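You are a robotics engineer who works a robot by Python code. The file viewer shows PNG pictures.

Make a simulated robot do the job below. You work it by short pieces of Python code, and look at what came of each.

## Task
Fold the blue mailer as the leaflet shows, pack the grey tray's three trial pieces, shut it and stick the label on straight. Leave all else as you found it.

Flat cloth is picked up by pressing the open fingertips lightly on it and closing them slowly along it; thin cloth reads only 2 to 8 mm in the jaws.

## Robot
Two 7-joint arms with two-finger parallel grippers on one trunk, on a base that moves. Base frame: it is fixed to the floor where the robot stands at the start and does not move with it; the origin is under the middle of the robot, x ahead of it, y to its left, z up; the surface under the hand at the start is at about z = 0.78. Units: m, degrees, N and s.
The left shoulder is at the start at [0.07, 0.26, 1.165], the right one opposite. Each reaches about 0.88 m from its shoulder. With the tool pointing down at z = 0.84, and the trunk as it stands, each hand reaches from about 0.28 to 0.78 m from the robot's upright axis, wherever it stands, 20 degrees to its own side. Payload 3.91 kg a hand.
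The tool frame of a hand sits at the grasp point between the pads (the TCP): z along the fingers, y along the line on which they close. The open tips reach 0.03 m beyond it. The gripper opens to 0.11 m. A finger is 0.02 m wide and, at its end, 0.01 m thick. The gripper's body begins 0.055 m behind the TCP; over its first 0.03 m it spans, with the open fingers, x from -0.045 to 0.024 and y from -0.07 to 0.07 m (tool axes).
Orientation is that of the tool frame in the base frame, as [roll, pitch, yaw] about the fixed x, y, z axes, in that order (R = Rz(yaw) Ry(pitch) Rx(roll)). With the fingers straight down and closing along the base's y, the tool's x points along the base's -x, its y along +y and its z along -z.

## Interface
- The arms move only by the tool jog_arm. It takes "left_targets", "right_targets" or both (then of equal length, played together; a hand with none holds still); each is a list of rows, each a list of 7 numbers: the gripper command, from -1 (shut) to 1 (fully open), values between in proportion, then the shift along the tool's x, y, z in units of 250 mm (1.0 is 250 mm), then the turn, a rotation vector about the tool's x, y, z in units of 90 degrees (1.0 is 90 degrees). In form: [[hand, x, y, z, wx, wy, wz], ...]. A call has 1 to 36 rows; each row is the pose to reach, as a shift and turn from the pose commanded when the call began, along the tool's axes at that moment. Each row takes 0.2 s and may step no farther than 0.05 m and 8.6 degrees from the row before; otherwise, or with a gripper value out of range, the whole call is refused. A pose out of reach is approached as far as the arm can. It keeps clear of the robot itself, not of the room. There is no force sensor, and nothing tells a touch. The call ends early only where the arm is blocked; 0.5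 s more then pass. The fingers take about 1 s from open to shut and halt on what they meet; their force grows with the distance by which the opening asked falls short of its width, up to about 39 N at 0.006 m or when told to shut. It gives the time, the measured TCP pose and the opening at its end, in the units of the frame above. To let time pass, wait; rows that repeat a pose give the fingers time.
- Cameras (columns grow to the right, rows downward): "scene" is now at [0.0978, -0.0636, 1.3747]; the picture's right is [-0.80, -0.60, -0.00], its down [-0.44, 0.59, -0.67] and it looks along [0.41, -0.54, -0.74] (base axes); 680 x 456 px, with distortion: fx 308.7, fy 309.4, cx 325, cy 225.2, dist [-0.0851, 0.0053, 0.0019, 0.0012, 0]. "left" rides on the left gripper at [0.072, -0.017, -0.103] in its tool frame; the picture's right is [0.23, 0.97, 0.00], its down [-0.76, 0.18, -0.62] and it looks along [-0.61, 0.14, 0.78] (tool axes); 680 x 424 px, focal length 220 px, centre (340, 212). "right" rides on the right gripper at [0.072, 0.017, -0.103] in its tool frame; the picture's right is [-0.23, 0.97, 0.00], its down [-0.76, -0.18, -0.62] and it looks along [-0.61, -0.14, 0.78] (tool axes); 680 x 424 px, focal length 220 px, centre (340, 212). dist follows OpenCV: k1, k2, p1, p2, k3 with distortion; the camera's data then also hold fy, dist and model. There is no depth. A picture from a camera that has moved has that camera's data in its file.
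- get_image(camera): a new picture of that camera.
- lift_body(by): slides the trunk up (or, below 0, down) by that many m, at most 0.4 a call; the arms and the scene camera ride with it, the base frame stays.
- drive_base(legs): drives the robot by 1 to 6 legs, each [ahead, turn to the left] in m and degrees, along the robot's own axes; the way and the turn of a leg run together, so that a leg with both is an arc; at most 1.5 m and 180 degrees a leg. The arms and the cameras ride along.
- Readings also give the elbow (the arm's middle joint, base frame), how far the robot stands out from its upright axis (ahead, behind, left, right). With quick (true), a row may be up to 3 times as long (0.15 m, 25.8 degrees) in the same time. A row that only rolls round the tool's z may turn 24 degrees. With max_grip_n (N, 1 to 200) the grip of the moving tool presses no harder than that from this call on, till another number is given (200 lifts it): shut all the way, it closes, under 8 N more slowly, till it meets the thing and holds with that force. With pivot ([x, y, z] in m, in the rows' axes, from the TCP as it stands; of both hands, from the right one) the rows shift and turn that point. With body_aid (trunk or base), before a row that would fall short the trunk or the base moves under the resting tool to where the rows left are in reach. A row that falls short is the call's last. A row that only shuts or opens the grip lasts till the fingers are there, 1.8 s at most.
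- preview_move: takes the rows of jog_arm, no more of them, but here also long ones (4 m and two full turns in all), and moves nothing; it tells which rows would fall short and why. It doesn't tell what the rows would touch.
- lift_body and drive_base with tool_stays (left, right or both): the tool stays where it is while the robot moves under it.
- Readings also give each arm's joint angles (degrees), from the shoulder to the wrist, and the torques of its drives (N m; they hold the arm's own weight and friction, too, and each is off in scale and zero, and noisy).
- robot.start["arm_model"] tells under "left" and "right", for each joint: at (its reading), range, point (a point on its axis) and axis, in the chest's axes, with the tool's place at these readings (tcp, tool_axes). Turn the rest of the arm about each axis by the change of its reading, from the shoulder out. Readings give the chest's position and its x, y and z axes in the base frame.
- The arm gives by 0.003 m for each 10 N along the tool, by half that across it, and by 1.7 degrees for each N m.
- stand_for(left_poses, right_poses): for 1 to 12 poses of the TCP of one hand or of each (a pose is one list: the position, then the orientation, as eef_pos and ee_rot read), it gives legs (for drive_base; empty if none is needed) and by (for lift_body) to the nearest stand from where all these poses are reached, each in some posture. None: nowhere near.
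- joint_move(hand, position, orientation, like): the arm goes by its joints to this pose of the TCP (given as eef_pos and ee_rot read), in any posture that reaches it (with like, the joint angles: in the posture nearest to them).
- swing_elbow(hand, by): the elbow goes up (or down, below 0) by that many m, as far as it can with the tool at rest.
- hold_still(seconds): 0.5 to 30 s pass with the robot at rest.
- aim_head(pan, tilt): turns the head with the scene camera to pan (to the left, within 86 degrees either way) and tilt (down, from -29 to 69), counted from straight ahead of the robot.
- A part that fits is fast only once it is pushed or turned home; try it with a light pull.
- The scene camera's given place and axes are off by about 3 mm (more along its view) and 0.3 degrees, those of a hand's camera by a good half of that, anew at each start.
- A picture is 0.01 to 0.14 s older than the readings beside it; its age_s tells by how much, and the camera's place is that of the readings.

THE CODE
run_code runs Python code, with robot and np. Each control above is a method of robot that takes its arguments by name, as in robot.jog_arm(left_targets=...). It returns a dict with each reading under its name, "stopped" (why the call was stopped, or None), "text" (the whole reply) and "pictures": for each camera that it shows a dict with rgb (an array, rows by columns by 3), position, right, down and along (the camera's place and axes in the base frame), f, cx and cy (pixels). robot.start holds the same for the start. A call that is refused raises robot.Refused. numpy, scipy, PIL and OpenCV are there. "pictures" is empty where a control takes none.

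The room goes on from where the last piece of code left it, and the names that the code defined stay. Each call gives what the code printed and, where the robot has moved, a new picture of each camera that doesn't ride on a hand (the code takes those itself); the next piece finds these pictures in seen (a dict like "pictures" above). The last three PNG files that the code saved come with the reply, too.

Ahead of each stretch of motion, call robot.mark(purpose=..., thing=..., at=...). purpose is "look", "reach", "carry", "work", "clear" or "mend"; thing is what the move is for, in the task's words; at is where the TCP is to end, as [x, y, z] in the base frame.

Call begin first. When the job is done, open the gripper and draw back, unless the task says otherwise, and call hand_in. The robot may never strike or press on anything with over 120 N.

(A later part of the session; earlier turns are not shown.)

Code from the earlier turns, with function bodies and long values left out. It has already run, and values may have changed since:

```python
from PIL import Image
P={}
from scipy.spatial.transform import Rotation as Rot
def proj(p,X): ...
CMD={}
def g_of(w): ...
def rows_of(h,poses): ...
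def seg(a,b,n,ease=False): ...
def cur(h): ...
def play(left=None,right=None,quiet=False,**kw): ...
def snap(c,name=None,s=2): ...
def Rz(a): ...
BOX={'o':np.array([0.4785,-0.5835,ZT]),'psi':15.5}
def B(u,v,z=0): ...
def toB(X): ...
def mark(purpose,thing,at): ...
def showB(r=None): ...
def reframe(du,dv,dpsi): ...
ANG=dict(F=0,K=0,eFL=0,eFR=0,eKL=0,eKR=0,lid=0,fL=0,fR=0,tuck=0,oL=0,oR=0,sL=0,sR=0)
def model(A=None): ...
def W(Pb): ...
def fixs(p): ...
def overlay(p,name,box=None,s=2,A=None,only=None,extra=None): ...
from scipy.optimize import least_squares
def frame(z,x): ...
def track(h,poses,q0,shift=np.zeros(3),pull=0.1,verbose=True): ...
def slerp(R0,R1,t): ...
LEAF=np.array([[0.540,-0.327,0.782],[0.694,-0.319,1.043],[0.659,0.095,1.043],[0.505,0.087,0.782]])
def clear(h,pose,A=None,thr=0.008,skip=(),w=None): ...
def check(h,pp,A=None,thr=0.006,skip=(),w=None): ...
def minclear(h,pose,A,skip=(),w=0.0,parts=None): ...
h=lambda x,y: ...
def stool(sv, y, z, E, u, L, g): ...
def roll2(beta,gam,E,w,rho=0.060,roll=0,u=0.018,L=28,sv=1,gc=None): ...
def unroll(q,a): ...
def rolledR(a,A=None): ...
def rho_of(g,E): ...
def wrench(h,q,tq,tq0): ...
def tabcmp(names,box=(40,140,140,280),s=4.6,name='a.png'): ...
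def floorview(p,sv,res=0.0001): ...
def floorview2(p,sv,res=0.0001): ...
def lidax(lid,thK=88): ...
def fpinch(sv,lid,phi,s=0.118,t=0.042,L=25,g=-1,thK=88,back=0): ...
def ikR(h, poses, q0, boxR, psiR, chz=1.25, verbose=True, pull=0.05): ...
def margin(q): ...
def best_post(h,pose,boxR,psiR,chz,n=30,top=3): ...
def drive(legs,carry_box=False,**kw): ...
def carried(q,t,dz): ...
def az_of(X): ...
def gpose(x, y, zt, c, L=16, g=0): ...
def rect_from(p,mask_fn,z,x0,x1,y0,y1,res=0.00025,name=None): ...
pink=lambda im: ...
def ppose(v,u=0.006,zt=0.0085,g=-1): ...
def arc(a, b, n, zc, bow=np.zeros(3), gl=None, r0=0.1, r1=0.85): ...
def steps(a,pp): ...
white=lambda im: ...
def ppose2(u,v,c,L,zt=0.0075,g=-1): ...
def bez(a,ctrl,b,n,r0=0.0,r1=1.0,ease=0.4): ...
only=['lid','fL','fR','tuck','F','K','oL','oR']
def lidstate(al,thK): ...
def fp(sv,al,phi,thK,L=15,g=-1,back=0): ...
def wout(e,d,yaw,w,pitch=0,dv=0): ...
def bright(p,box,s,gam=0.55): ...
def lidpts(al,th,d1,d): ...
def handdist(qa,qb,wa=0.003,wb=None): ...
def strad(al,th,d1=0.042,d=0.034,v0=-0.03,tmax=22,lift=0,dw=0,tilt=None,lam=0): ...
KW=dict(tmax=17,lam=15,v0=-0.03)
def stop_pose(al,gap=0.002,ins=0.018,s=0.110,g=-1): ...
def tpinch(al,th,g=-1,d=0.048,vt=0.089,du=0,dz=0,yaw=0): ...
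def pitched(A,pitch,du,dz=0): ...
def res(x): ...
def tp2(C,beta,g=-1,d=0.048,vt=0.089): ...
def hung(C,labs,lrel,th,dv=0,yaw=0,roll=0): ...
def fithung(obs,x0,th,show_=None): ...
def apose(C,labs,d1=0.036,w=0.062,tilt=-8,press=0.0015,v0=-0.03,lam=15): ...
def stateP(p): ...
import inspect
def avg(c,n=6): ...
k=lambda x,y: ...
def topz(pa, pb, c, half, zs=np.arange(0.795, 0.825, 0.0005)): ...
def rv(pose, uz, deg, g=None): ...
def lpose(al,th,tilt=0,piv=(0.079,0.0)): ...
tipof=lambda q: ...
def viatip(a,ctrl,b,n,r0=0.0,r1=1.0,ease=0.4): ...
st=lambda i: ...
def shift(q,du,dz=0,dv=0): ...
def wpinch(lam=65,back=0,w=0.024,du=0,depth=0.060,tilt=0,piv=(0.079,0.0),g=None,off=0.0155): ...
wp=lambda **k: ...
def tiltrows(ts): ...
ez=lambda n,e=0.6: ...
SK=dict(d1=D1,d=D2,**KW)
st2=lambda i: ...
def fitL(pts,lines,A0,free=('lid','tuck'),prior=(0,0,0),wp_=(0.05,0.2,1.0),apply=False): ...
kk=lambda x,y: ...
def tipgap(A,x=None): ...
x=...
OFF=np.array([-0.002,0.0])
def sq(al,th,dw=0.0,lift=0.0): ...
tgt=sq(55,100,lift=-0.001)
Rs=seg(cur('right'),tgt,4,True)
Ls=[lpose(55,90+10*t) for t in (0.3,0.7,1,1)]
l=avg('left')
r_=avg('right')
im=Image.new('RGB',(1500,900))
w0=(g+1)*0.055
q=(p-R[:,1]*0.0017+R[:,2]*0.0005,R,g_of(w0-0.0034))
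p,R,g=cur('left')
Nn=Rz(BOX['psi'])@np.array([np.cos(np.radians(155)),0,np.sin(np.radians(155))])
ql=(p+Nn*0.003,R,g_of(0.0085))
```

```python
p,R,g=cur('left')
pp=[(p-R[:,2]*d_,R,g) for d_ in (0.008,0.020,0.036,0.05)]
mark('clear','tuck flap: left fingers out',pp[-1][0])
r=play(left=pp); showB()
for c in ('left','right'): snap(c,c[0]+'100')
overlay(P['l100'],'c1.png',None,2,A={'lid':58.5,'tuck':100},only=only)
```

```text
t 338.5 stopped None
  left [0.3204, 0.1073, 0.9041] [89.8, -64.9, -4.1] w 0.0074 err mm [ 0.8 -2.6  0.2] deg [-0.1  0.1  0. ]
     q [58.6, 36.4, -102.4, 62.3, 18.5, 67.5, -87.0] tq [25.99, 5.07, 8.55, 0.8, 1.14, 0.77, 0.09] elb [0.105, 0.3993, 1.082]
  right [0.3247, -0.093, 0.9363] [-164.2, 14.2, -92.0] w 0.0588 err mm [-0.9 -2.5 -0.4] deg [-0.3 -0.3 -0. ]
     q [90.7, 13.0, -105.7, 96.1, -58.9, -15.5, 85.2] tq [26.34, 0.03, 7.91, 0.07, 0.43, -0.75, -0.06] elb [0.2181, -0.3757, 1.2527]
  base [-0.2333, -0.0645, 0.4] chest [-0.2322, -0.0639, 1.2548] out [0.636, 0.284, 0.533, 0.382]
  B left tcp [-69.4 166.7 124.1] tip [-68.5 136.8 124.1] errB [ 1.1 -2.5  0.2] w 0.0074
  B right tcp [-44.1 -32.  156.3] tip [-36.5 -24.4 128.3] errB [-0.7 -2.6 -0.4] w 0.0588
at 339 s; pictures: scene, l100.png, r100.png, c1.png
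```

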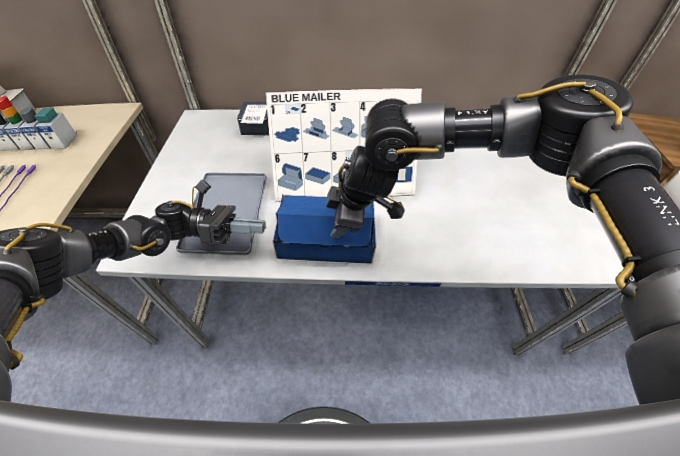

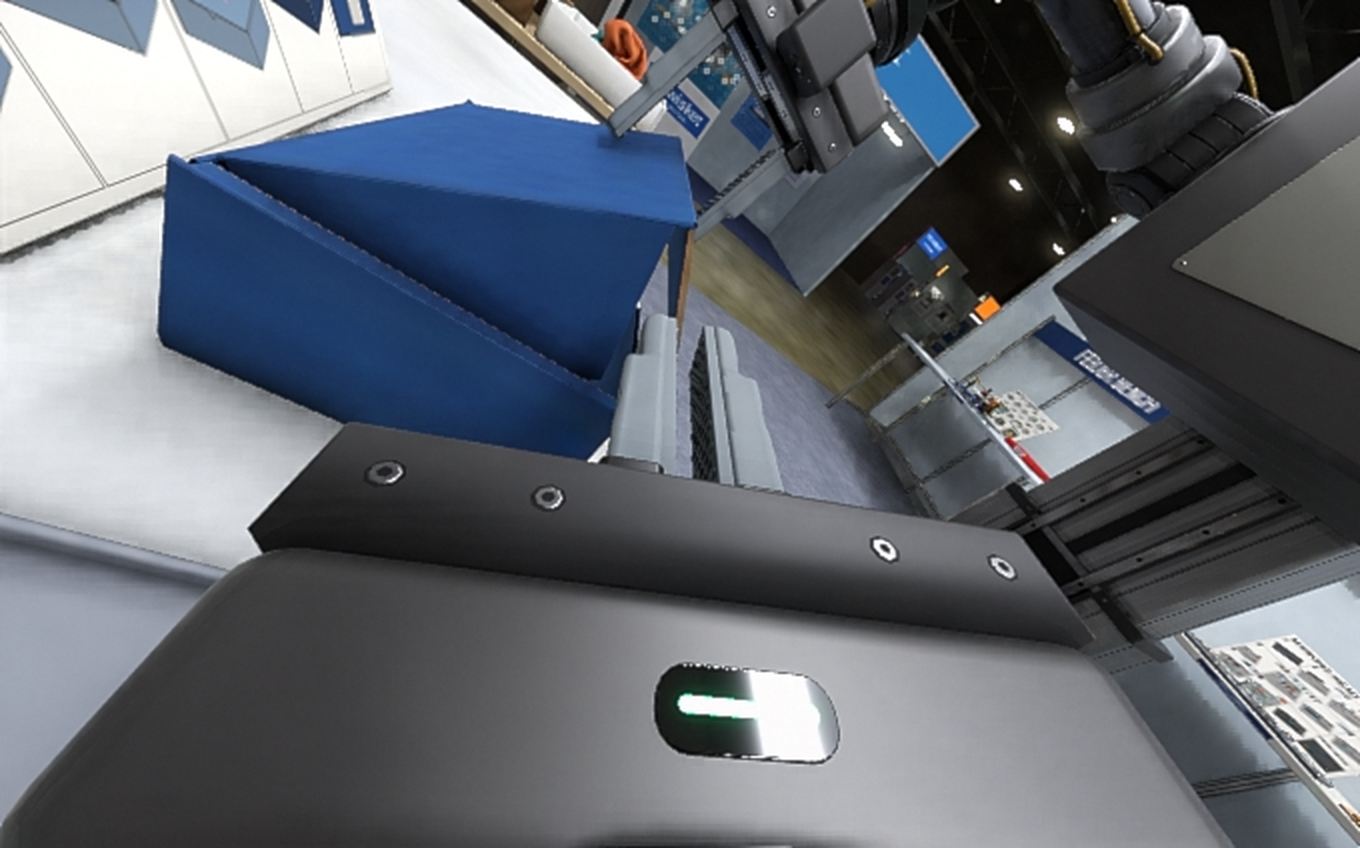

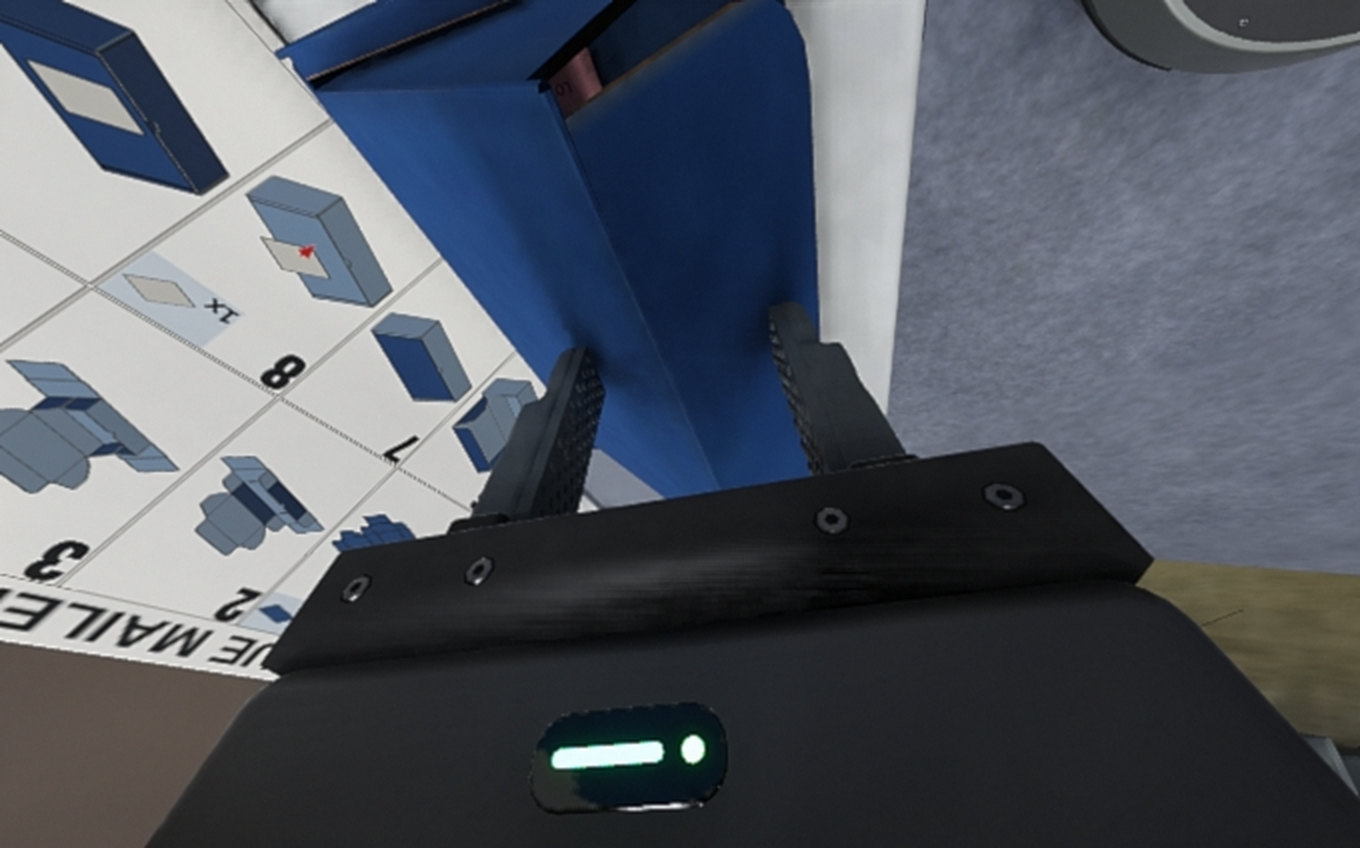

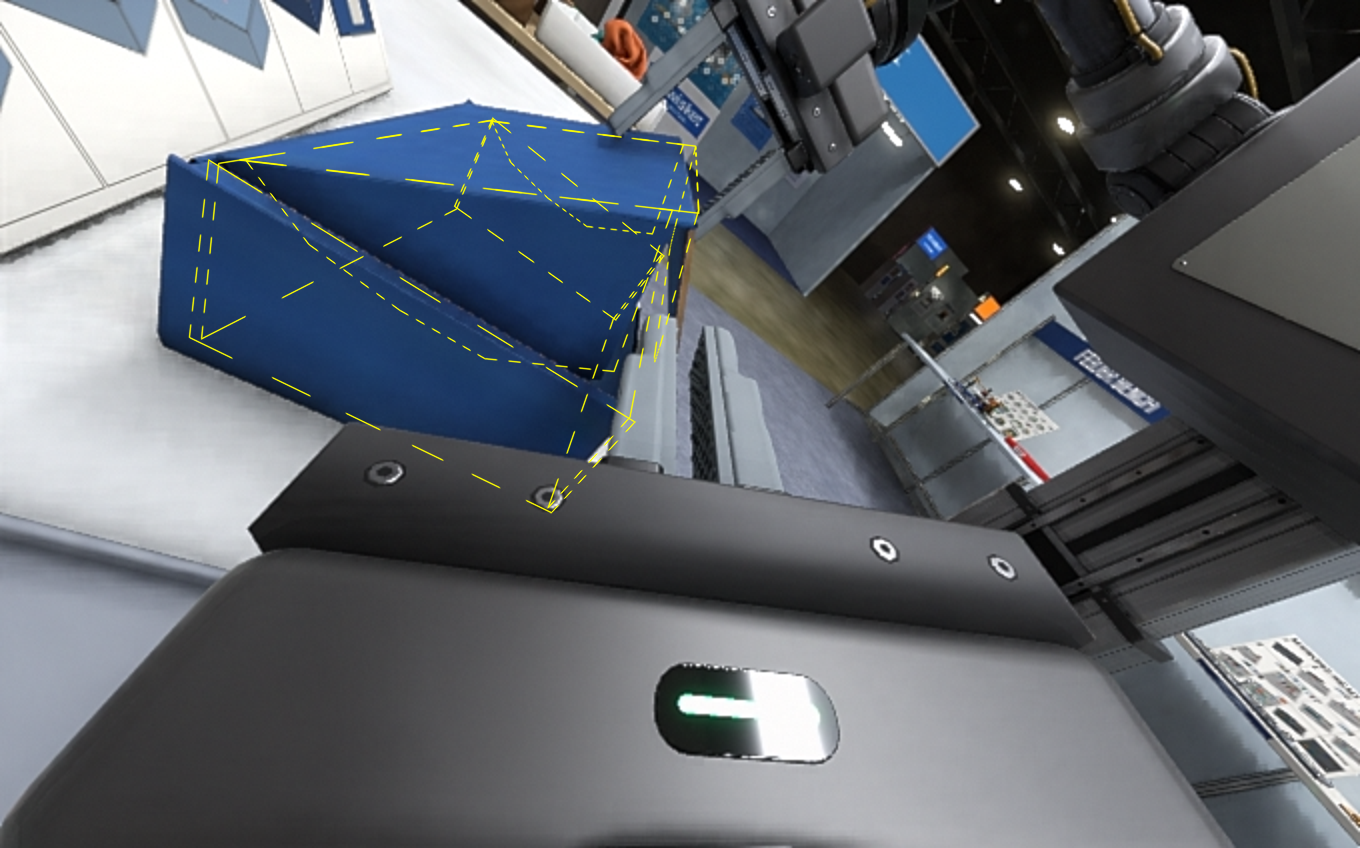

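```python
l=P['l100']; r_=P['r100']; P['s100']=snap('scene'); s=P['s100']
def mposed(x):
    M=model({'lid':x[0]+1,'tuck':x[1]}); Q=Rz(x[4])@Rot.from_euler('yx',[-x[5],x[6]],degrees=True).as_matrix(); pv=np.array([-0.0765,0,0])
    return {k_:(v-pv)@Q.T+pv+np.array([x[2],x[3],x[7]])/1000 for k_,v in M.items()}
def fitG(pts,lines,x0,pri=(0,0,0,0,0,0.1,1.0,1.0)):
    def res(x):
        M=mposed(x); out=[proj(fixs(p),W(M[k_][i]))-[u,v] for p,k_,i,u,v in pts]
        for p,k_,i,j,u,v in lines:
            a,b=proj(fixs(p),W(M[k_][[i,j]])); d=(b-a)/np.linalg.norm(b-a); out.append([(u-a[0])*d[1]-(v-a[1])*d[0]])
        return np.r_[np.concatenate(out),(x-np.array(x0))*np.array(pri)]
    s_=least_squares(res,x0); rr=res(s_.x); print(dict(zip('al th du dv dpsi pitch roll dz'.split(),np.round(s_.x,1).tolist())),'res',np.round(rr[:-8],1)); return s_.x
def ovG(p,name,x,box=None,s=2): 
    M=mposed(x); overlay(p,name,box,s,only=[k_+'_' for k_ in only],extra={k_+'_':M[k_] for k_ in only})
pts=[(l,'oL',1,*h(170,155)),(l,'oL',0,*h(160,340)),(l,'lid',1,*h(693,225)),(l,'lid',2,*h(680,138)),(l,'oR',1,*h(470,101)),(l,'fL',4,*h(603,379)),
     (r_,'lid',2,*h(544,86)),(r_,'oR',1,*h(277,53)),(r_,'tuck',7,*h(566,119))]
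lines=[(l,'oL',0,3,*h(335,420)),(l,'oL',1,2,*h(600,400)),(r_,'lid',1,2,*h(718,486)),(r_,'tuck',3,4,*h(812,130)),(r_,'tuck',3,4,*h(818,320)),(r_,'lid',0,3,*h(500,340)),(l,'tuck',0,1,*h(682,300))]
xg=fitG(pts,lines,[58,100,5,0,0,0,0,0])
ovG(l,'c1.png',xg); ovG(r_,'c2.png',xg); ovG(s,'c3.png',xg,(255,185,395,280),10)
```

```text
{'al': 59.9, 'th': 87.2, 'du': 9.4, 'dv': -0.2, 'dpsi': 2.7, 'pitch': 0.4, 'roll': 0.1, 'dz': -0.4} res [ 3.1 -1.5  0.5 -0.9 -2.   0.7 -0.3  2.4  0.1  0.7 -1.5 -1.4  1.4 -0.1
  1.5  2.6 -2.3  0.7 -2.1  0.2 -0.9  0.3  0.   1.9  0.9]
at 339 s; pictures: c1.png, c2.png, c3.png
```

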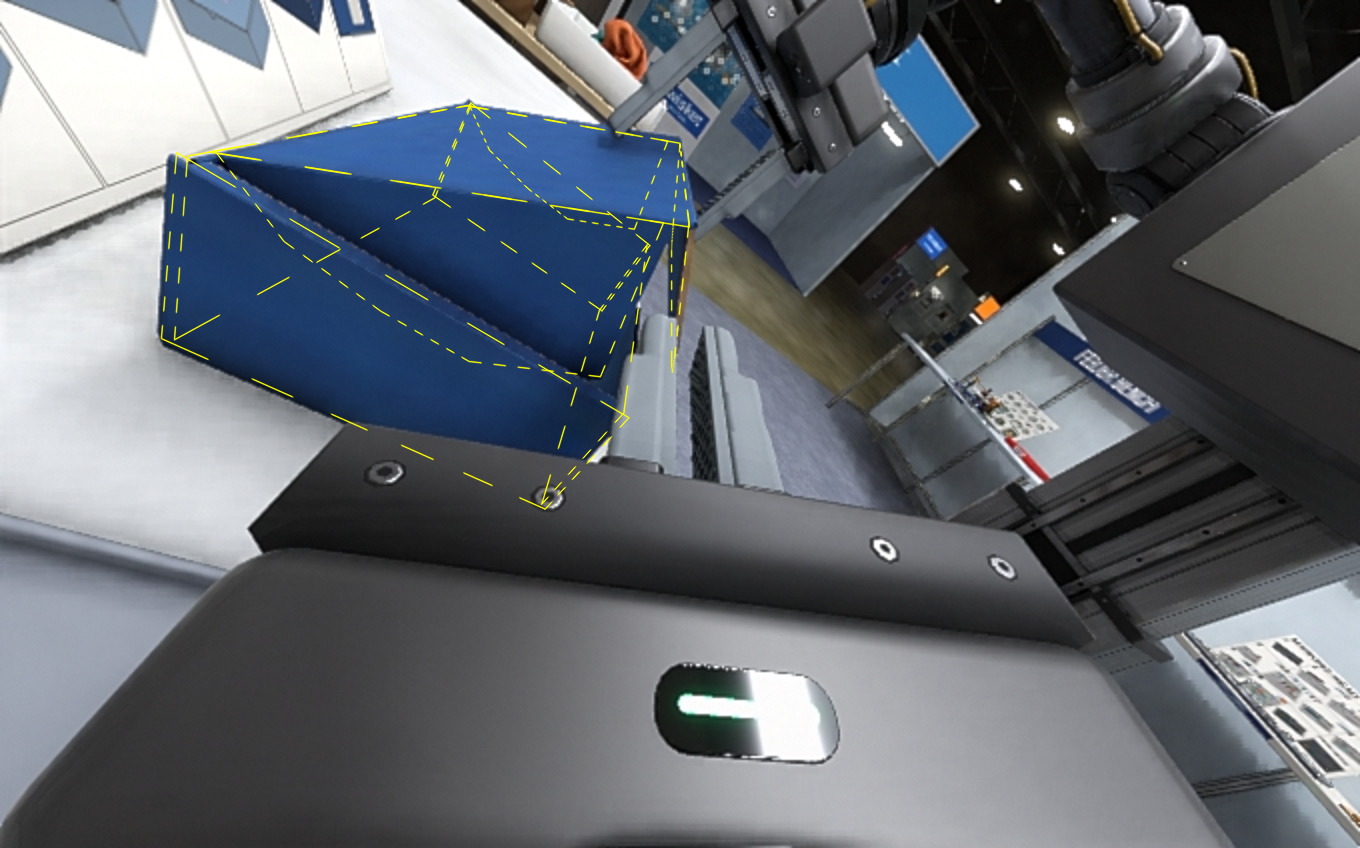

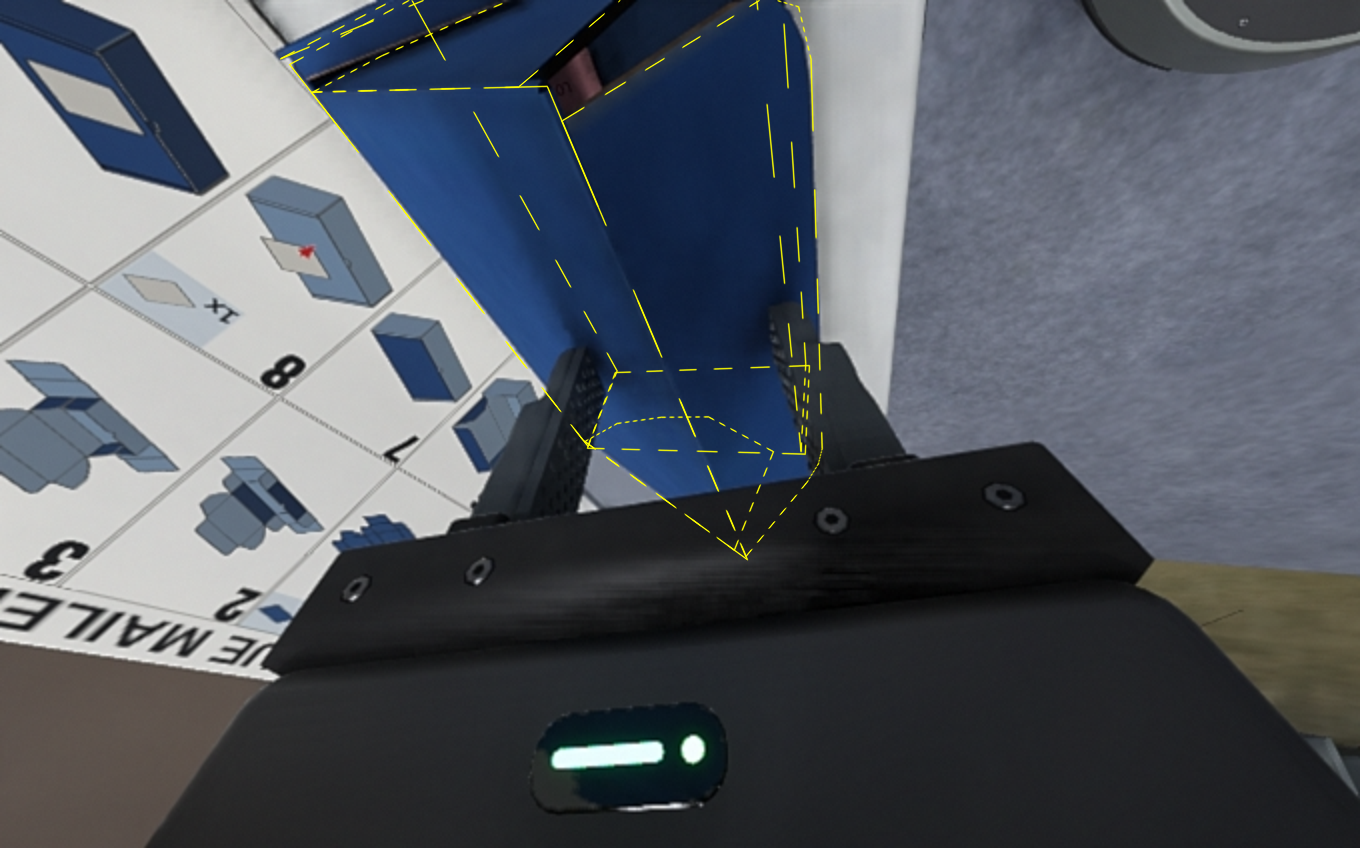

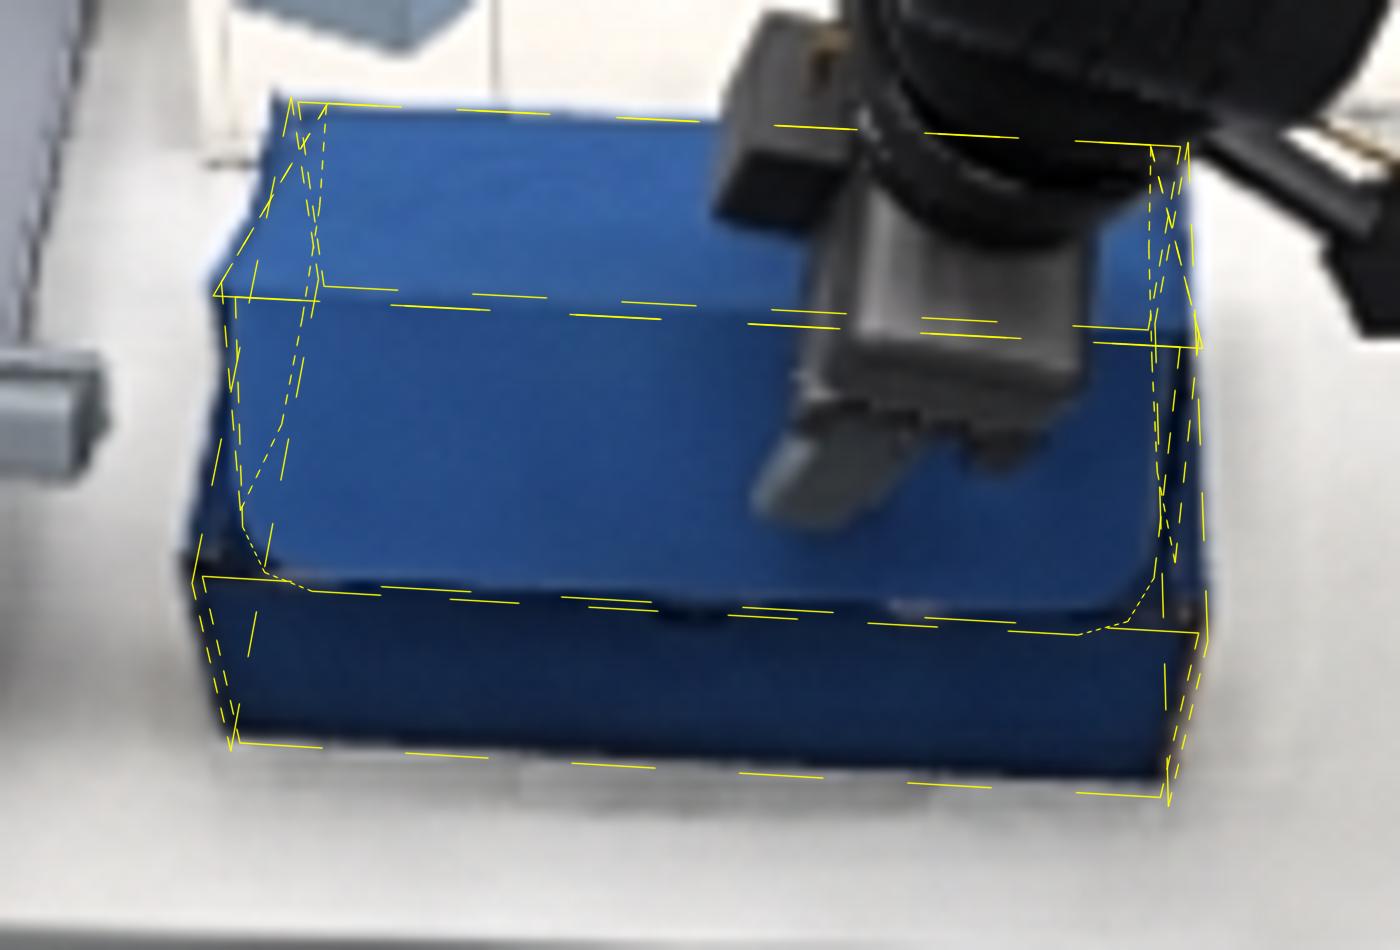

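```python
r2=snap('right'); P['r101']=r2
im=Image.new('RGB',(1400,700)); im.paste(bright(P['r100'],(250,0,425,175),4),(0,0)); im.paste(bright(r2,(250,0,425,175),4),(700,0)); im.save('c1.png')
reframe(xg[2]/1000,xg[3]/1000,xg[4]); ANG.update(lid=xg[0]+1,tuck=xg[1])
Uax=Rz(BOX['psi'])@np.array([1.,0,0]); Vax=Rz(BOX['psi'])@np.array([0,1.,0])
print(BOX, tipgap({}))
print('leaflet',np.round((LEAF-BOX['o'])@Rz(BOX['psi']),3))
print(toB(CMD['left'][0]),np.round(Rz(-BOX['psi'])@CMD['left'][1],2))
```

```text
{'o': array([ 0.38124199, -0.0670229 ,  0.78      ]), 'psi': np.float64(-3.312865678027701)} [('A', array([-18.8, -33.9, 135. ]), 'd', np.float64(37.3), 'gap', np.float64(0.4)), ('B', array([-75.4, -31.4, 119.5]), 'd', np.float64(40.3), 'gap', np.float64(0.7))]
leaflet [[ 0.174 -0.25   0.002]
 [ 0.327 -0.233  0.263]
 [ 0.268  0.178  0.263]
 [ 0.115  0.161  0.002]]
[-0.07176195  0.17307751  0.12394032] [[ 0.42 -0.91 -0.02]
 [-0.01  0.02 -1.  ]
 [ 0.91  0.42  0.  ]]
at 339 s; pictures: c1.png
```

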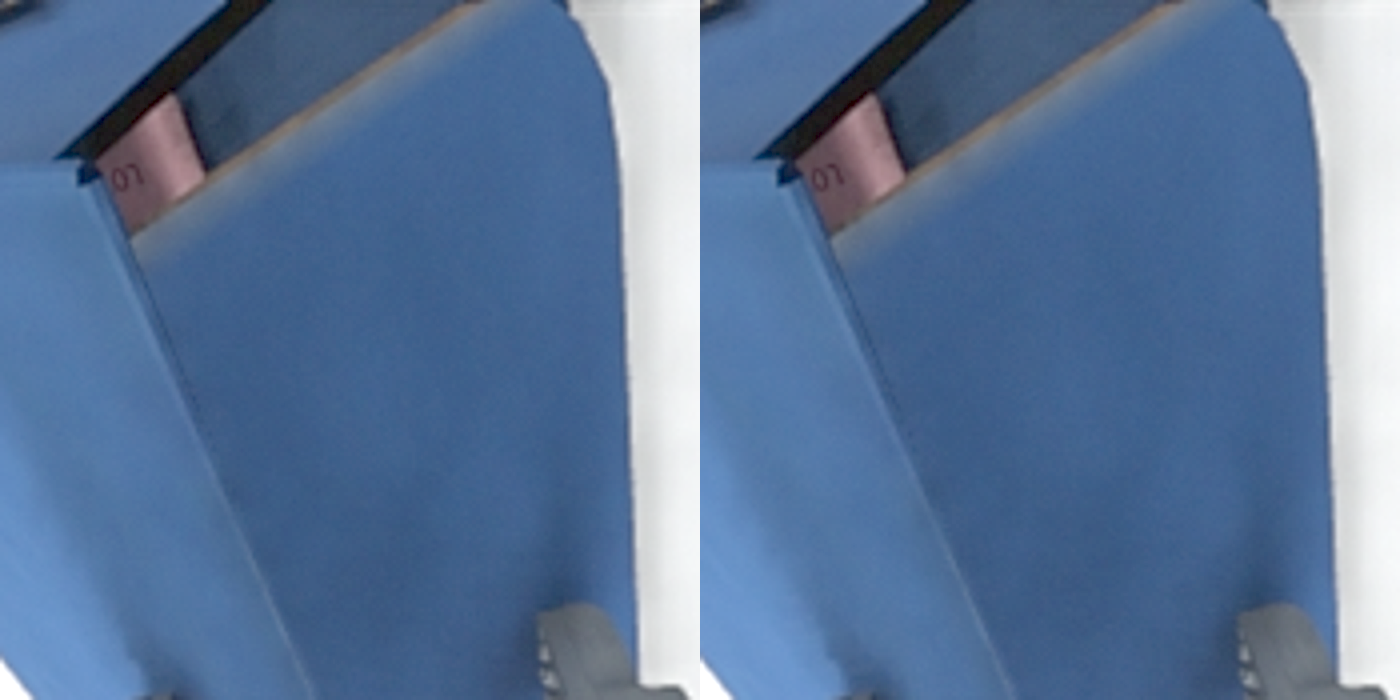

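```python
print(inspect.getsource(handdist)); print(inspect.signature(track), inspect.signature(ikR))
def hook(v0,phi,lam,roll,over=0.016,gap=0.0,w=0.0075):
    # the finger's near side rests on the back wall's top edge at v0; the tip goes 'over' beyond that edge
    z=np.array([np.sin(np.radians(phi))*np.cos(np.radians(lam)),-np.sin(np.radians(lam)),-np.cos(np.radians(phi))*np.cos(np.radians(lam))])
    n=np.array([np.cos(np.radians(phi)),0,np.sin(np.radians(phi))])
    R=frame(z,n)@Rz(roll); half=0.010*abs(np.cos(np.radians(roll)))+(0.009+w/2)*abs(np.sin(np.radians(roll)))
    tip=np.array([0.0795,v0,0.078])+n*(half+gap)+z*over
    return B(*tip)-0.03*R[:,2],R,g_of(w)
out=[]
for phi in (8,16,24):
  for lam in (25,40,55):
    for roll in (0,90,-90):
        q=hook(0.0,phi,lam,roll,over=0.022)
        mc=minclear('left',q,{'lid':58,'tuck':100},w=0.0075,parts=('body','cam','wrist'))
        t=robot.preview_move(left_targets=rows_of('left',[(cur('left')[0]+[0.08,0,0.06],slerp(cur('left')[1],q[1],0.4),q[2]),q]))['text']
        print(phi,lam,roll,round(mc[0]*1000),mc[1],t[:110])
```

```text
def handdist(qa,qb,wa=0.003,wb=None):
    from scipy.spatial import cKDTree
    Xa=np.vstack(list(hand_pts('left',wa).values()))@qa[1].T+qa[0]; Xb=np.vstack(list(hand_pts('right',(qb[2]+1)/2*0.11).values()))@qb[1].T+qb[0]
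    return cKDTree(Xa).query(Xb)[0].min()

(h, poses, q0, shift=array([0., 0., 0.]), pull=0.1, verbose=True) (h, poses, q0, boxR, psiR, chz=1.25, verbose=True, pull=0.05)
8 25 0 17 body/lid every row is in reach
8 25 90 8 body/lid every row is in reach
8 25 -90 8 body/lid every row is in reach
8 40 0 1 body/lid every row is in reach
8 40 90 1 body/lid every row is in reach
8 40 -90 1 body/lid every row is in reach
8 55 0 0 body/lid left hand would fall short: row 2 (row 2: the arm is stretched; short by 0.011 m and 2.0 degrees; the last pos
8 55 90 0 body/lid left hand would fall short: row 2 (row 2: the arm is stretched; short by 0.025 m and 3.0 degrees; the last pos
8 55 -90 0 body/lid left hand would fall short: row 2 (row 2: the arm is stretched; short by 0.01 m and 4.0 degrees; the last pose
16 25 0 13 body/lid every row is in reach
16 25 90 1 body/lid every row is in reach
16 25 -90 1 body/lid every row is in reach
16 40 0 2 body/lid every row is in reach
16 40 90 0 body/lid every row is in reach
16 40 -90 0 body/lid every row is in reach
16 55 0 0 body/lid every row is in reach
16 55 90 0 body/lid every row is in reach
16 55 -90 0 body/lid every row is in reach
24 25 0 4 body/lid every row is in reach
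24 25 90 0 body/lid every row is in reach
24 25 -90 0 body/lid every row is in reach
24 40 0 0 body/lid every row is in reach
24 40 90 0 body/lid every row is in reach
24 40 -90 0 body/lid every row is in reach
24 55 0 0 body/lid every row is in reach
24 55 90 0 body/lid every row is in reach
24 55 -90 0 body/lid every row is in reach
at 339 s; pictures: scene
```

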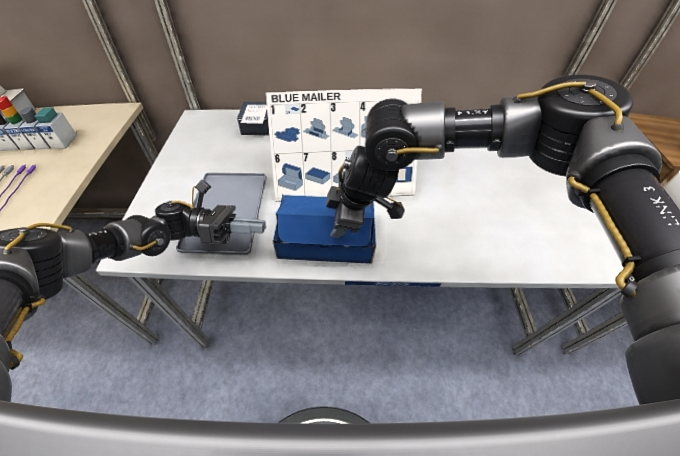

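```python
hk=lambda **k: hook(**{**dict(v0=-0.012,phi=10,lam=12,roll=0,over=0.022,w=0.066),**k})
a=cur('left'); up=hk(over=-0.02,gap=0.010)
LH=viatip(a,[B(-0.03,0.175,0.135),B(0.075,0.15,0.165),B(0.092,0.02,0.135)],up,11,0.0,0.85,ease=0.25)
LH+= [hk(over=0.002,gap=0.008),hk(over=0.016,gap=0.005),hk(gap=0.002),hk(gap=0.0)]
print(steps(a,LH)); print([tuple(np.round(toB(tipof(q))*1000).astype(int).tolist())+(round((q[2]+1)*55),) for q in LH])
check('left',LH,{'lid':60,'tuck':87},thr=0.02)
print([round(handdist(q,cur('right'),0.066),3) for q in LH])
print(robot.preview_move(left_targets=rows_of('left',LH))['text'][:300])
```

```text
(np.float64(0.031), np.float64(10.0))
[(-54, 152, 129, 15), (-32, 154, 134, 21), (-8, 149, 139, 27), (17, 138, 143, 33), (38, 120, 144, 39), (57, 99, 142, 45), (71, 75, 138, 52), (82, 51, 132, 58), (89, 28, 124, 64), (93, 8, 114, 66), (96, -8, 101, 66), (98, -12, 79, 66), (97, -15, 65, 66), (95, -17, 59, 66), (93, -17, 59, 66)]
  row 10 ['f-/K 17', 'f-/lid 17']
  row 11 ['f+/K 11', 'f+/lid 11', 'f-/K 10', 'f-/lid 10']
  row 12 ['f+/K 7', 'f+/lid 7', 'f-/K 7', 'f-/lid 7']
  row 13 ['f+/K 4', 'f+/lid 4', 'f-/K 4', 'f-/lid 4']
  row 14 ['f+/K 2', 'f+/lid 2', 'f-/K 2', 'f-/lid 2']
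[np.float64(0.157), np.float64(0.153), np.float64(0.145), np.float64(0.129), np.float64(0.109), np.float64(0.091), np.float64(0.079), np.float64(0.067), np.float64(0.055), np.float64(0.057), np.float64(0.051), np.float64(0.048), np.float64(0.042), np.float64(0.038), np.float64(0.037)]
every row is in reach
at 339 s; pictures: scene
```

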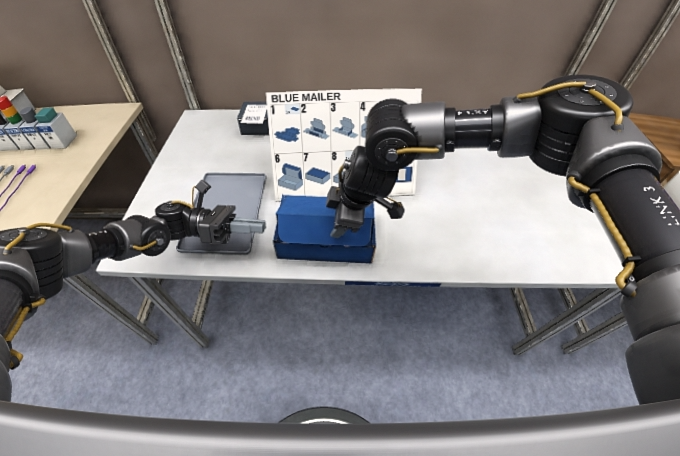

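```python
LH=viatip(a,[B(-0.03,0.175,0.135),B(0.075,0.15,0.165),B(0.092,0.02,0.135)],up,12,0.0,1.0,ease=0.25)
LH+= [hk(over=0.002,gap=0.008),hk(over=0.016,gap=0.005),hk(gap=0.002),hk(gap=0.0)]
print(steps(a,LH)); check('left',LH[:12],{'lid':60,'tuck':87},thr=0.015)
assert all(not clear('left',q,{'lid':60,'tuck':87},0.010) for q in LH[:12])
mark('reach','back wall of the mailer: brace it',LH[-1][0])
r=play(left=LH); showB()
for c in ('left','right'): snap(c,c[0]+'102')
P['s102']=snap('scene'); overlay(P['r102'],'c1.png',None,2,only=only)
```

```text
(np.float64(0.027), np.float64(7.8))
t 344.5 stopped None
  left [0.4686, -0.0849, 0.87] [168.0, -10.1, -3.2] w 0.0656 err mm [ 0.1 -2.5  2.6] deg [-0.  -0.1  0.1]
     q [64.2, -17.0, -10.4, 16.4, -28.0, -66.2, -137.7] tq [26.69, -6.96, -0.74, 4.37, -0.62, -0.91, 0.05] elb [0.1729, 0.0849, 1.1264]
  right [0.3243, -0.0921, 0.9354] [-164.4, 14.3, -92.0] w 0.0588 err mm [-1.3 -1.6 -1.3] deg [-0.2 -0.1  0. ]
     q [90.4, 13.0, -105.8, 96.0, -58.8, -15.6, 85.0] tq [27.69, 0.2, 8.69, -0.53, 0.49, -0.97, -0.16] elb [0.2181, -0.3757, 1.2527]
  base [-0.2332, -0.0645, 0.4] chest [-0.2324, -0.0636, 1.2571] out [0.785, 0.284, 0.331, 0.382]
  B left tcp [ 88.2 -12.8  90. ] tip [ 93.4 -19.   61.1] errB [ 0.3 -2.5  2.6] w 0.0656
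  B right tcp [-55.4 -28.3 155.4] tip [-47.5 -21.  127.4] errB [-1.2 -1.7 -1.3] w 0.0588
at 344 s; pictures: scene, l102.png, r102.png, c1.png
```

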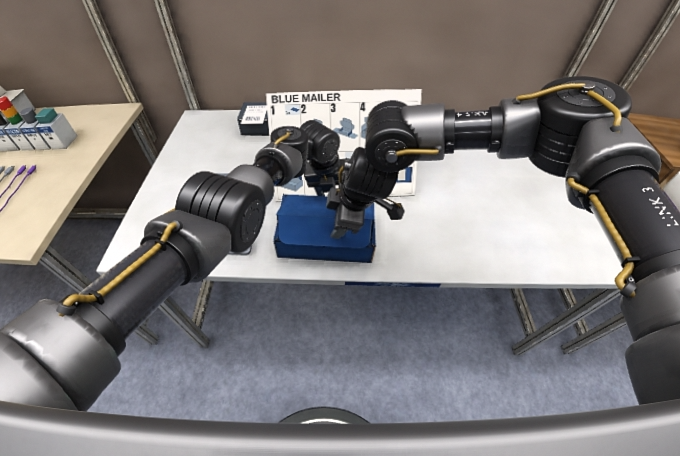

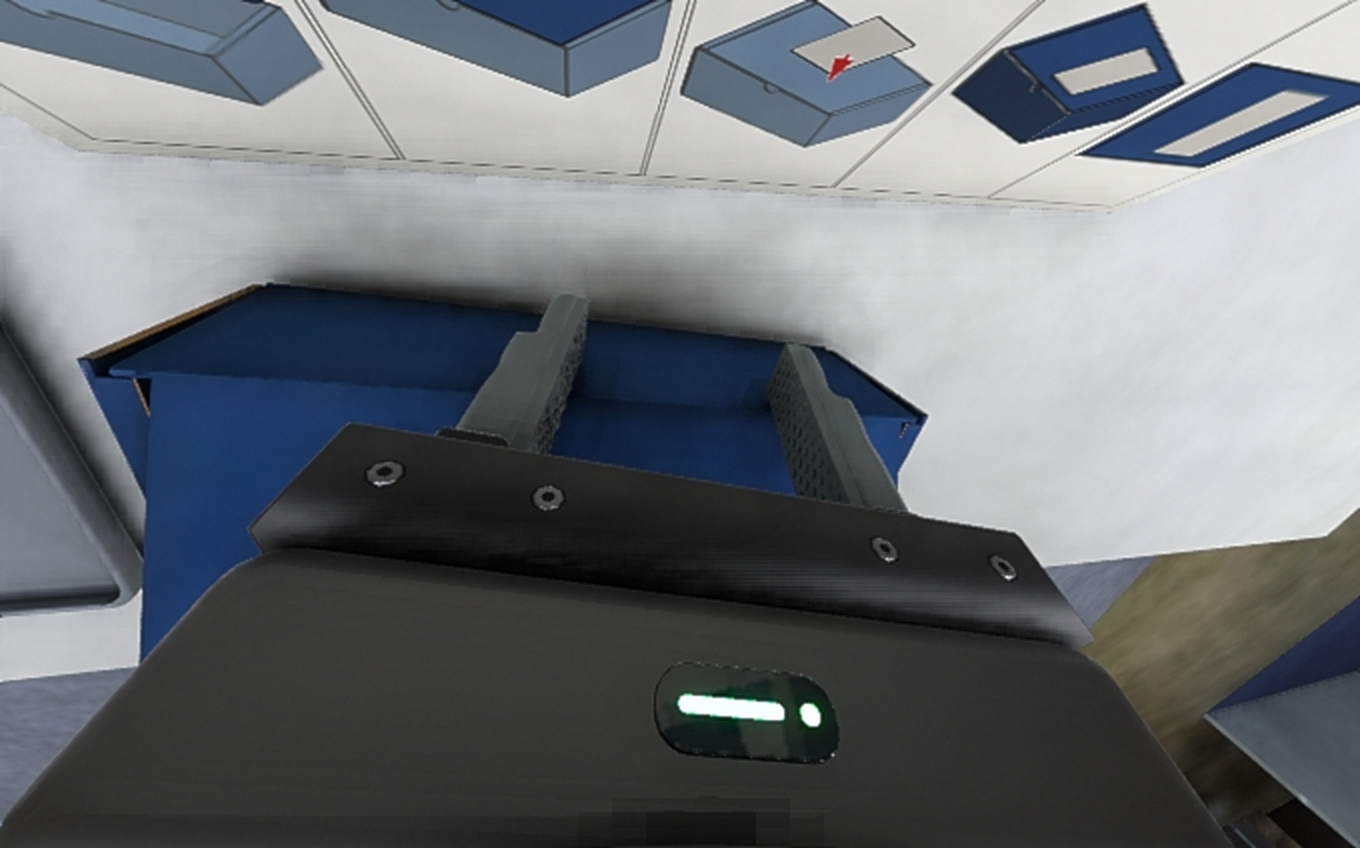

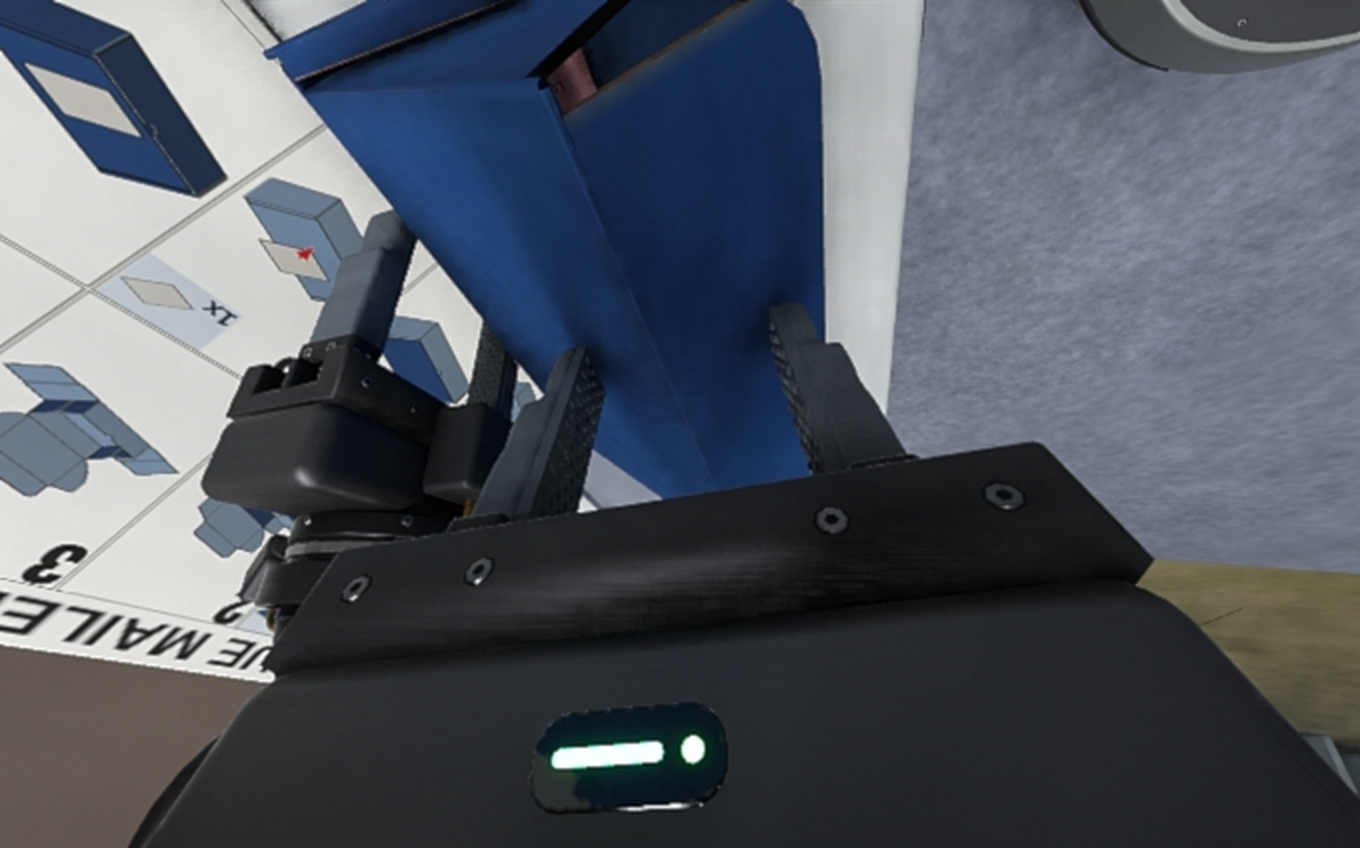

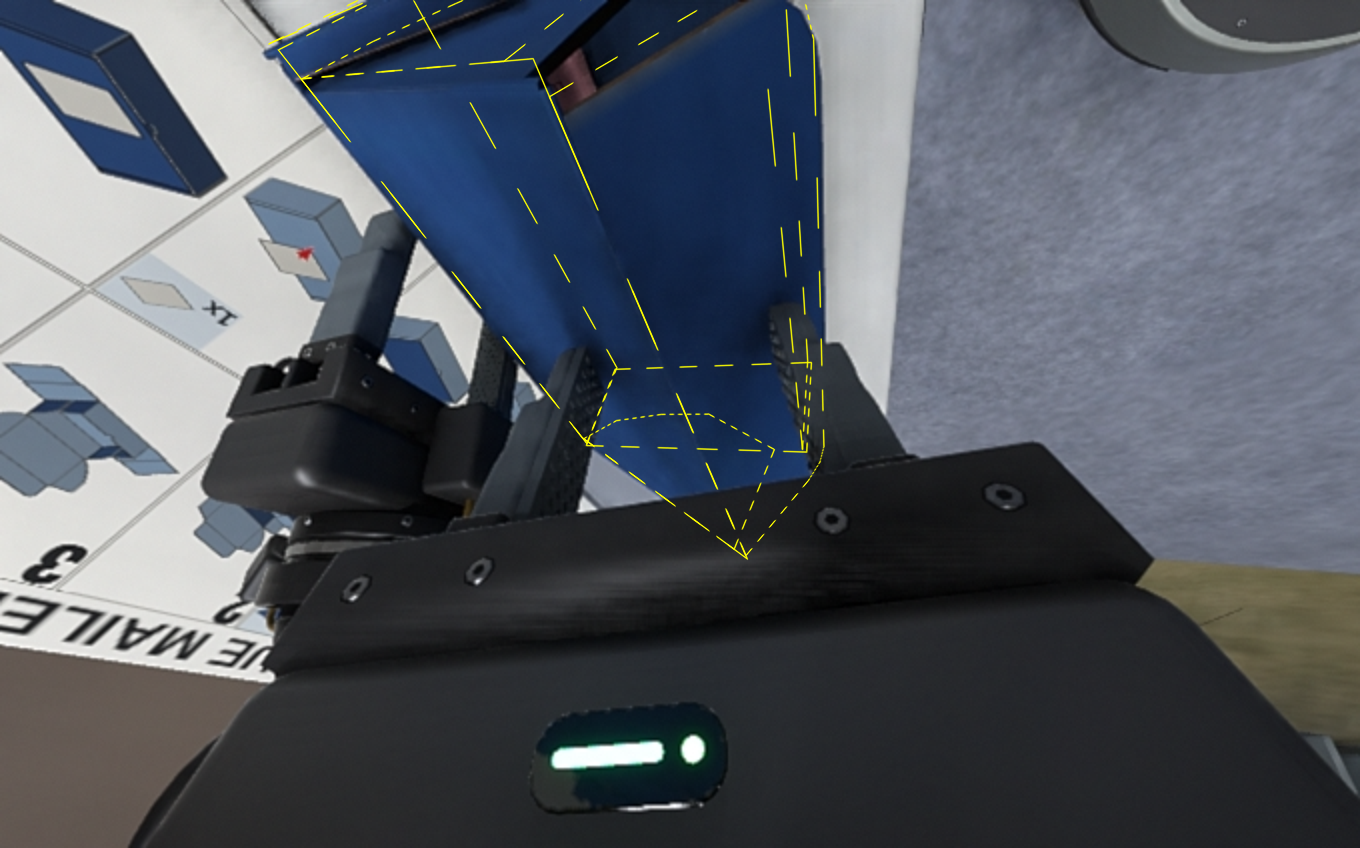

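```python
l=P['l102']; r_=P['r102']
pts=[(l,'oL',1,*h(80,360)),(l,'oR',1,*h(927,416)),(l,'oL',0,*h(256,285)),(l,'oR',0,*h(830,348)),
     (r_,'lid',2,*h(545,82)),(r_,'oR',1,*h(266,53)),(r_,'tuck',7,*h(566,116))]
lines=[(r_,'lid',1,2,*h(712,486)),(r_,'tuck',3,4,*h(822,130)),(r_,'tuck',3,4,*h(825,320)),(r_,'lid',0,3,*h(500,338))]
xg=fitG(pts,lines,[60,87,0,0,0,0,0,0],pri=(0,0,0,0,0,2,2,2))
xr=fitG(pts[4:],lines,[60,87,0,0,0,0,0,0],pri=(0,0,0.1,0.1,0.5,5,5,5))
for xx in (xg,xr): print(tipgap({'lid':xx[0]+1,'tuck':xx[1]},[xx[2],xx[3],xx[4]]), np.round(lidpts(xx[0],xx[1],0,0)[3]*1000,1))
```

```text
{'al': 61.7, 'th': 80.6, 'du': 6.3, 'dv': 6.6, 'dpsi': -0.7, 'pitch': 0.2, 'roll': 0.8, 'dz': 0.3} res [-0.5  0.9  1.1  2.   4.1 -2.9 -1.6  0.4  1.4 -0.6  3.2  3.2 -2.2 -0.7
 -0.2  0.6 -0.8 -2.7]
{'al': 61.3, 'th': 82.4, 'du': 4.3, 'dv': 3.8, 'dpsi': -0.8, 'pitch': 0.1, 'roll': -0.1, 'dz': 0.0} res [ 1.5 -0.2  1.  -0.3 -2.   0.1  0.7  0.7 -1.  -1.2]
[('A', array([-23.1, -40.2, 134. ]), 'd', np.float64(34.2), 'gap', np.float64(1.1)), ('B', array([-79.8, -38.3, 118.6]), 'd', np.float64(38.9), 'gap', np.float64(0.9))] [-97.   93.2]
[('A', array([-21. , -37.4, 134. ]), 'd', np.float64(35.9), 'gap', np.float64(1.2)), ('B', array([-77.7, -35.7, 118.6]), 'd', np.float64(38.8), 'gap', np.float64(0.1))] [-95.2  93.2]
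at 344 s; pictures: none, as the robot has not moved
```

```python
reframe(0.005,0.0045,-0.75); ANG.update(lid=62.4,tuck=82)
Uax=Rz(BOX['psi'])@np.array([1.,0,0]); Vax=Rz(BOX['psi'])@np.array([0,1.,0])
a=cur('right'); SK=dict(d1=0.036,d=0.039,**KW)
n0=strad(61.4,82,**SK); print('nominal now',toB(tipof(n0)),(n0[2]+1)*55,'cmd',toB(tipof(a)),(a[2]+1)*55, np.round(np.degrees(Rot.from_matrix(a[1]@n0[1].T).as_rotvec())@Rz(BOX['psi']),1))
dT=tipof(a)-tipof(n0); dR=a[1]@n0[1].T; dW=(a[2]-n0[2])*0.055
def sq(al,th,dw=0.0,lift=0.0):
    n=strad(al,th,dw=dw,lift=lift,**SK); R=dR@n[1]; return tipof(n)+dT-0.03*R[:,2],R,n[2]+dW/0.055
pp=[sq(60.3,89,lift=0.0004),sq(59.5,96,lift=0.0006),sq(59,103,lift=0.0006),sq(59,110,lift=0.0005)]; pp+=pp[-1:]
print(steps(a,pp),[(np.round(toB(tipof(q))*1000,1).tolist(),round((q[2]+1)*55,1)) for q in pp])
print(robot.preview_move(right_targets=rows_of('right',pp+[sq(70,110)]))['text'][:200], handdist(cur('left'),pp[-1],0.066))
```

```text
nominal now [-0.04995706 -0.02175496  0.12608815] 58.276611212770504 cmd [-0.05098215 -0.02440246  0.12867683] 58.937146418332155 [-0.  -0.7 -2. ]
(np.float64(0.002), np.float64(3.9)) [([-48.2, -24.4, 130.1], 55.9), ([-45.6, -24.4, 130.8], 52.8), ([-43.0, -24.4, 130.9], 49.4), ([-40.7, -24.4, 130.2], 45.8), ([-40.7, -24.4, 130.2], 45.8)]
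every row is in reach 0.04171953253393903
at 344 s; pictures: scene
```

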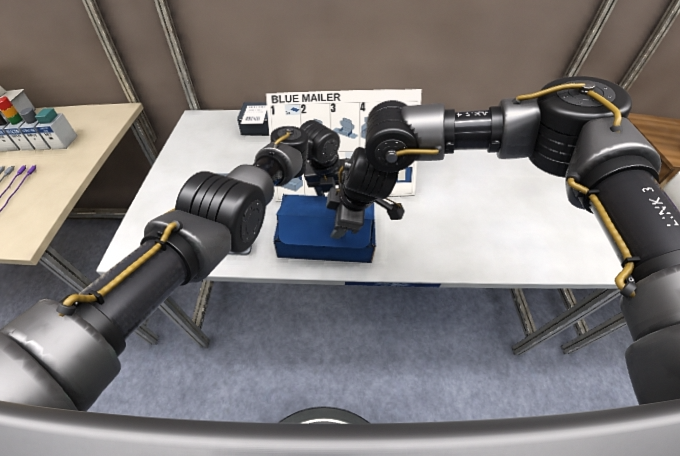

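```python
mark('work','tuck flap of the mailer: fold it in behind the front wall',pp[-1][0])
r=play(right=pp); showB()
P['l103']=snap('left'); snap('right','r103')
P['s103']=snap('scene'); overlay(P['r103'],'c1.png',None,2,A={'lid':60,'tuck':110},only=only); bright(P['s103'],(255,185,395,280),10).save('c2.png')
```

```text
t 345.7 stopped None
  left [0.4681, -0.085, 0.8699] [168.1, -10.1, -3.3] w 0.0656 err mm [-0.4 -2.6  2.5] deg [ 0.1 -0.1  0. ]
     q [64.2, -17.0, -10.6, 16.4, -28.0, -66.2, -137.8] tq [26.71, -7.55, -0.55, 5.22, -0.59, -0.93, 0.17] elb [0.1729, 0.0849, 1.1264]
  right [0.3282, -0.0917, 0.9354] [-151.8, 13.1, -88.8] w 0.0459 err mm [-1.7 -1.1 -0.4] deg [-0.1  0.4  0.2]
     q [89.9, 12.5, -108.2, 102.1, -57.6, -31.6, 87.1] tq [26.59, 0.07, 7.45, -1.51, 0.42, -1.77, -0.12] elb [0.2168, -0.3718, 1.2445]
  base [-0.2333, -0.0645, 0.4] chest [-0.2332, -0.0631, 1.2561] out [0.784, 0.284, 0.331, 0.376]
  B left tcp [ 83.  -16.3  89.9] tip [ 88.2 -22.5  61. ] errB [-0.2 -2.6  2.5] w 0.0656
  B right tcp [-56.1 -32.9 155.4] tip [-42.5 -25.7 129.6] errB [-1.7 -1.2 -0.4] w 0.0459
at 346 s; pictures: scene, r103.png, c1.png, c2.png
```

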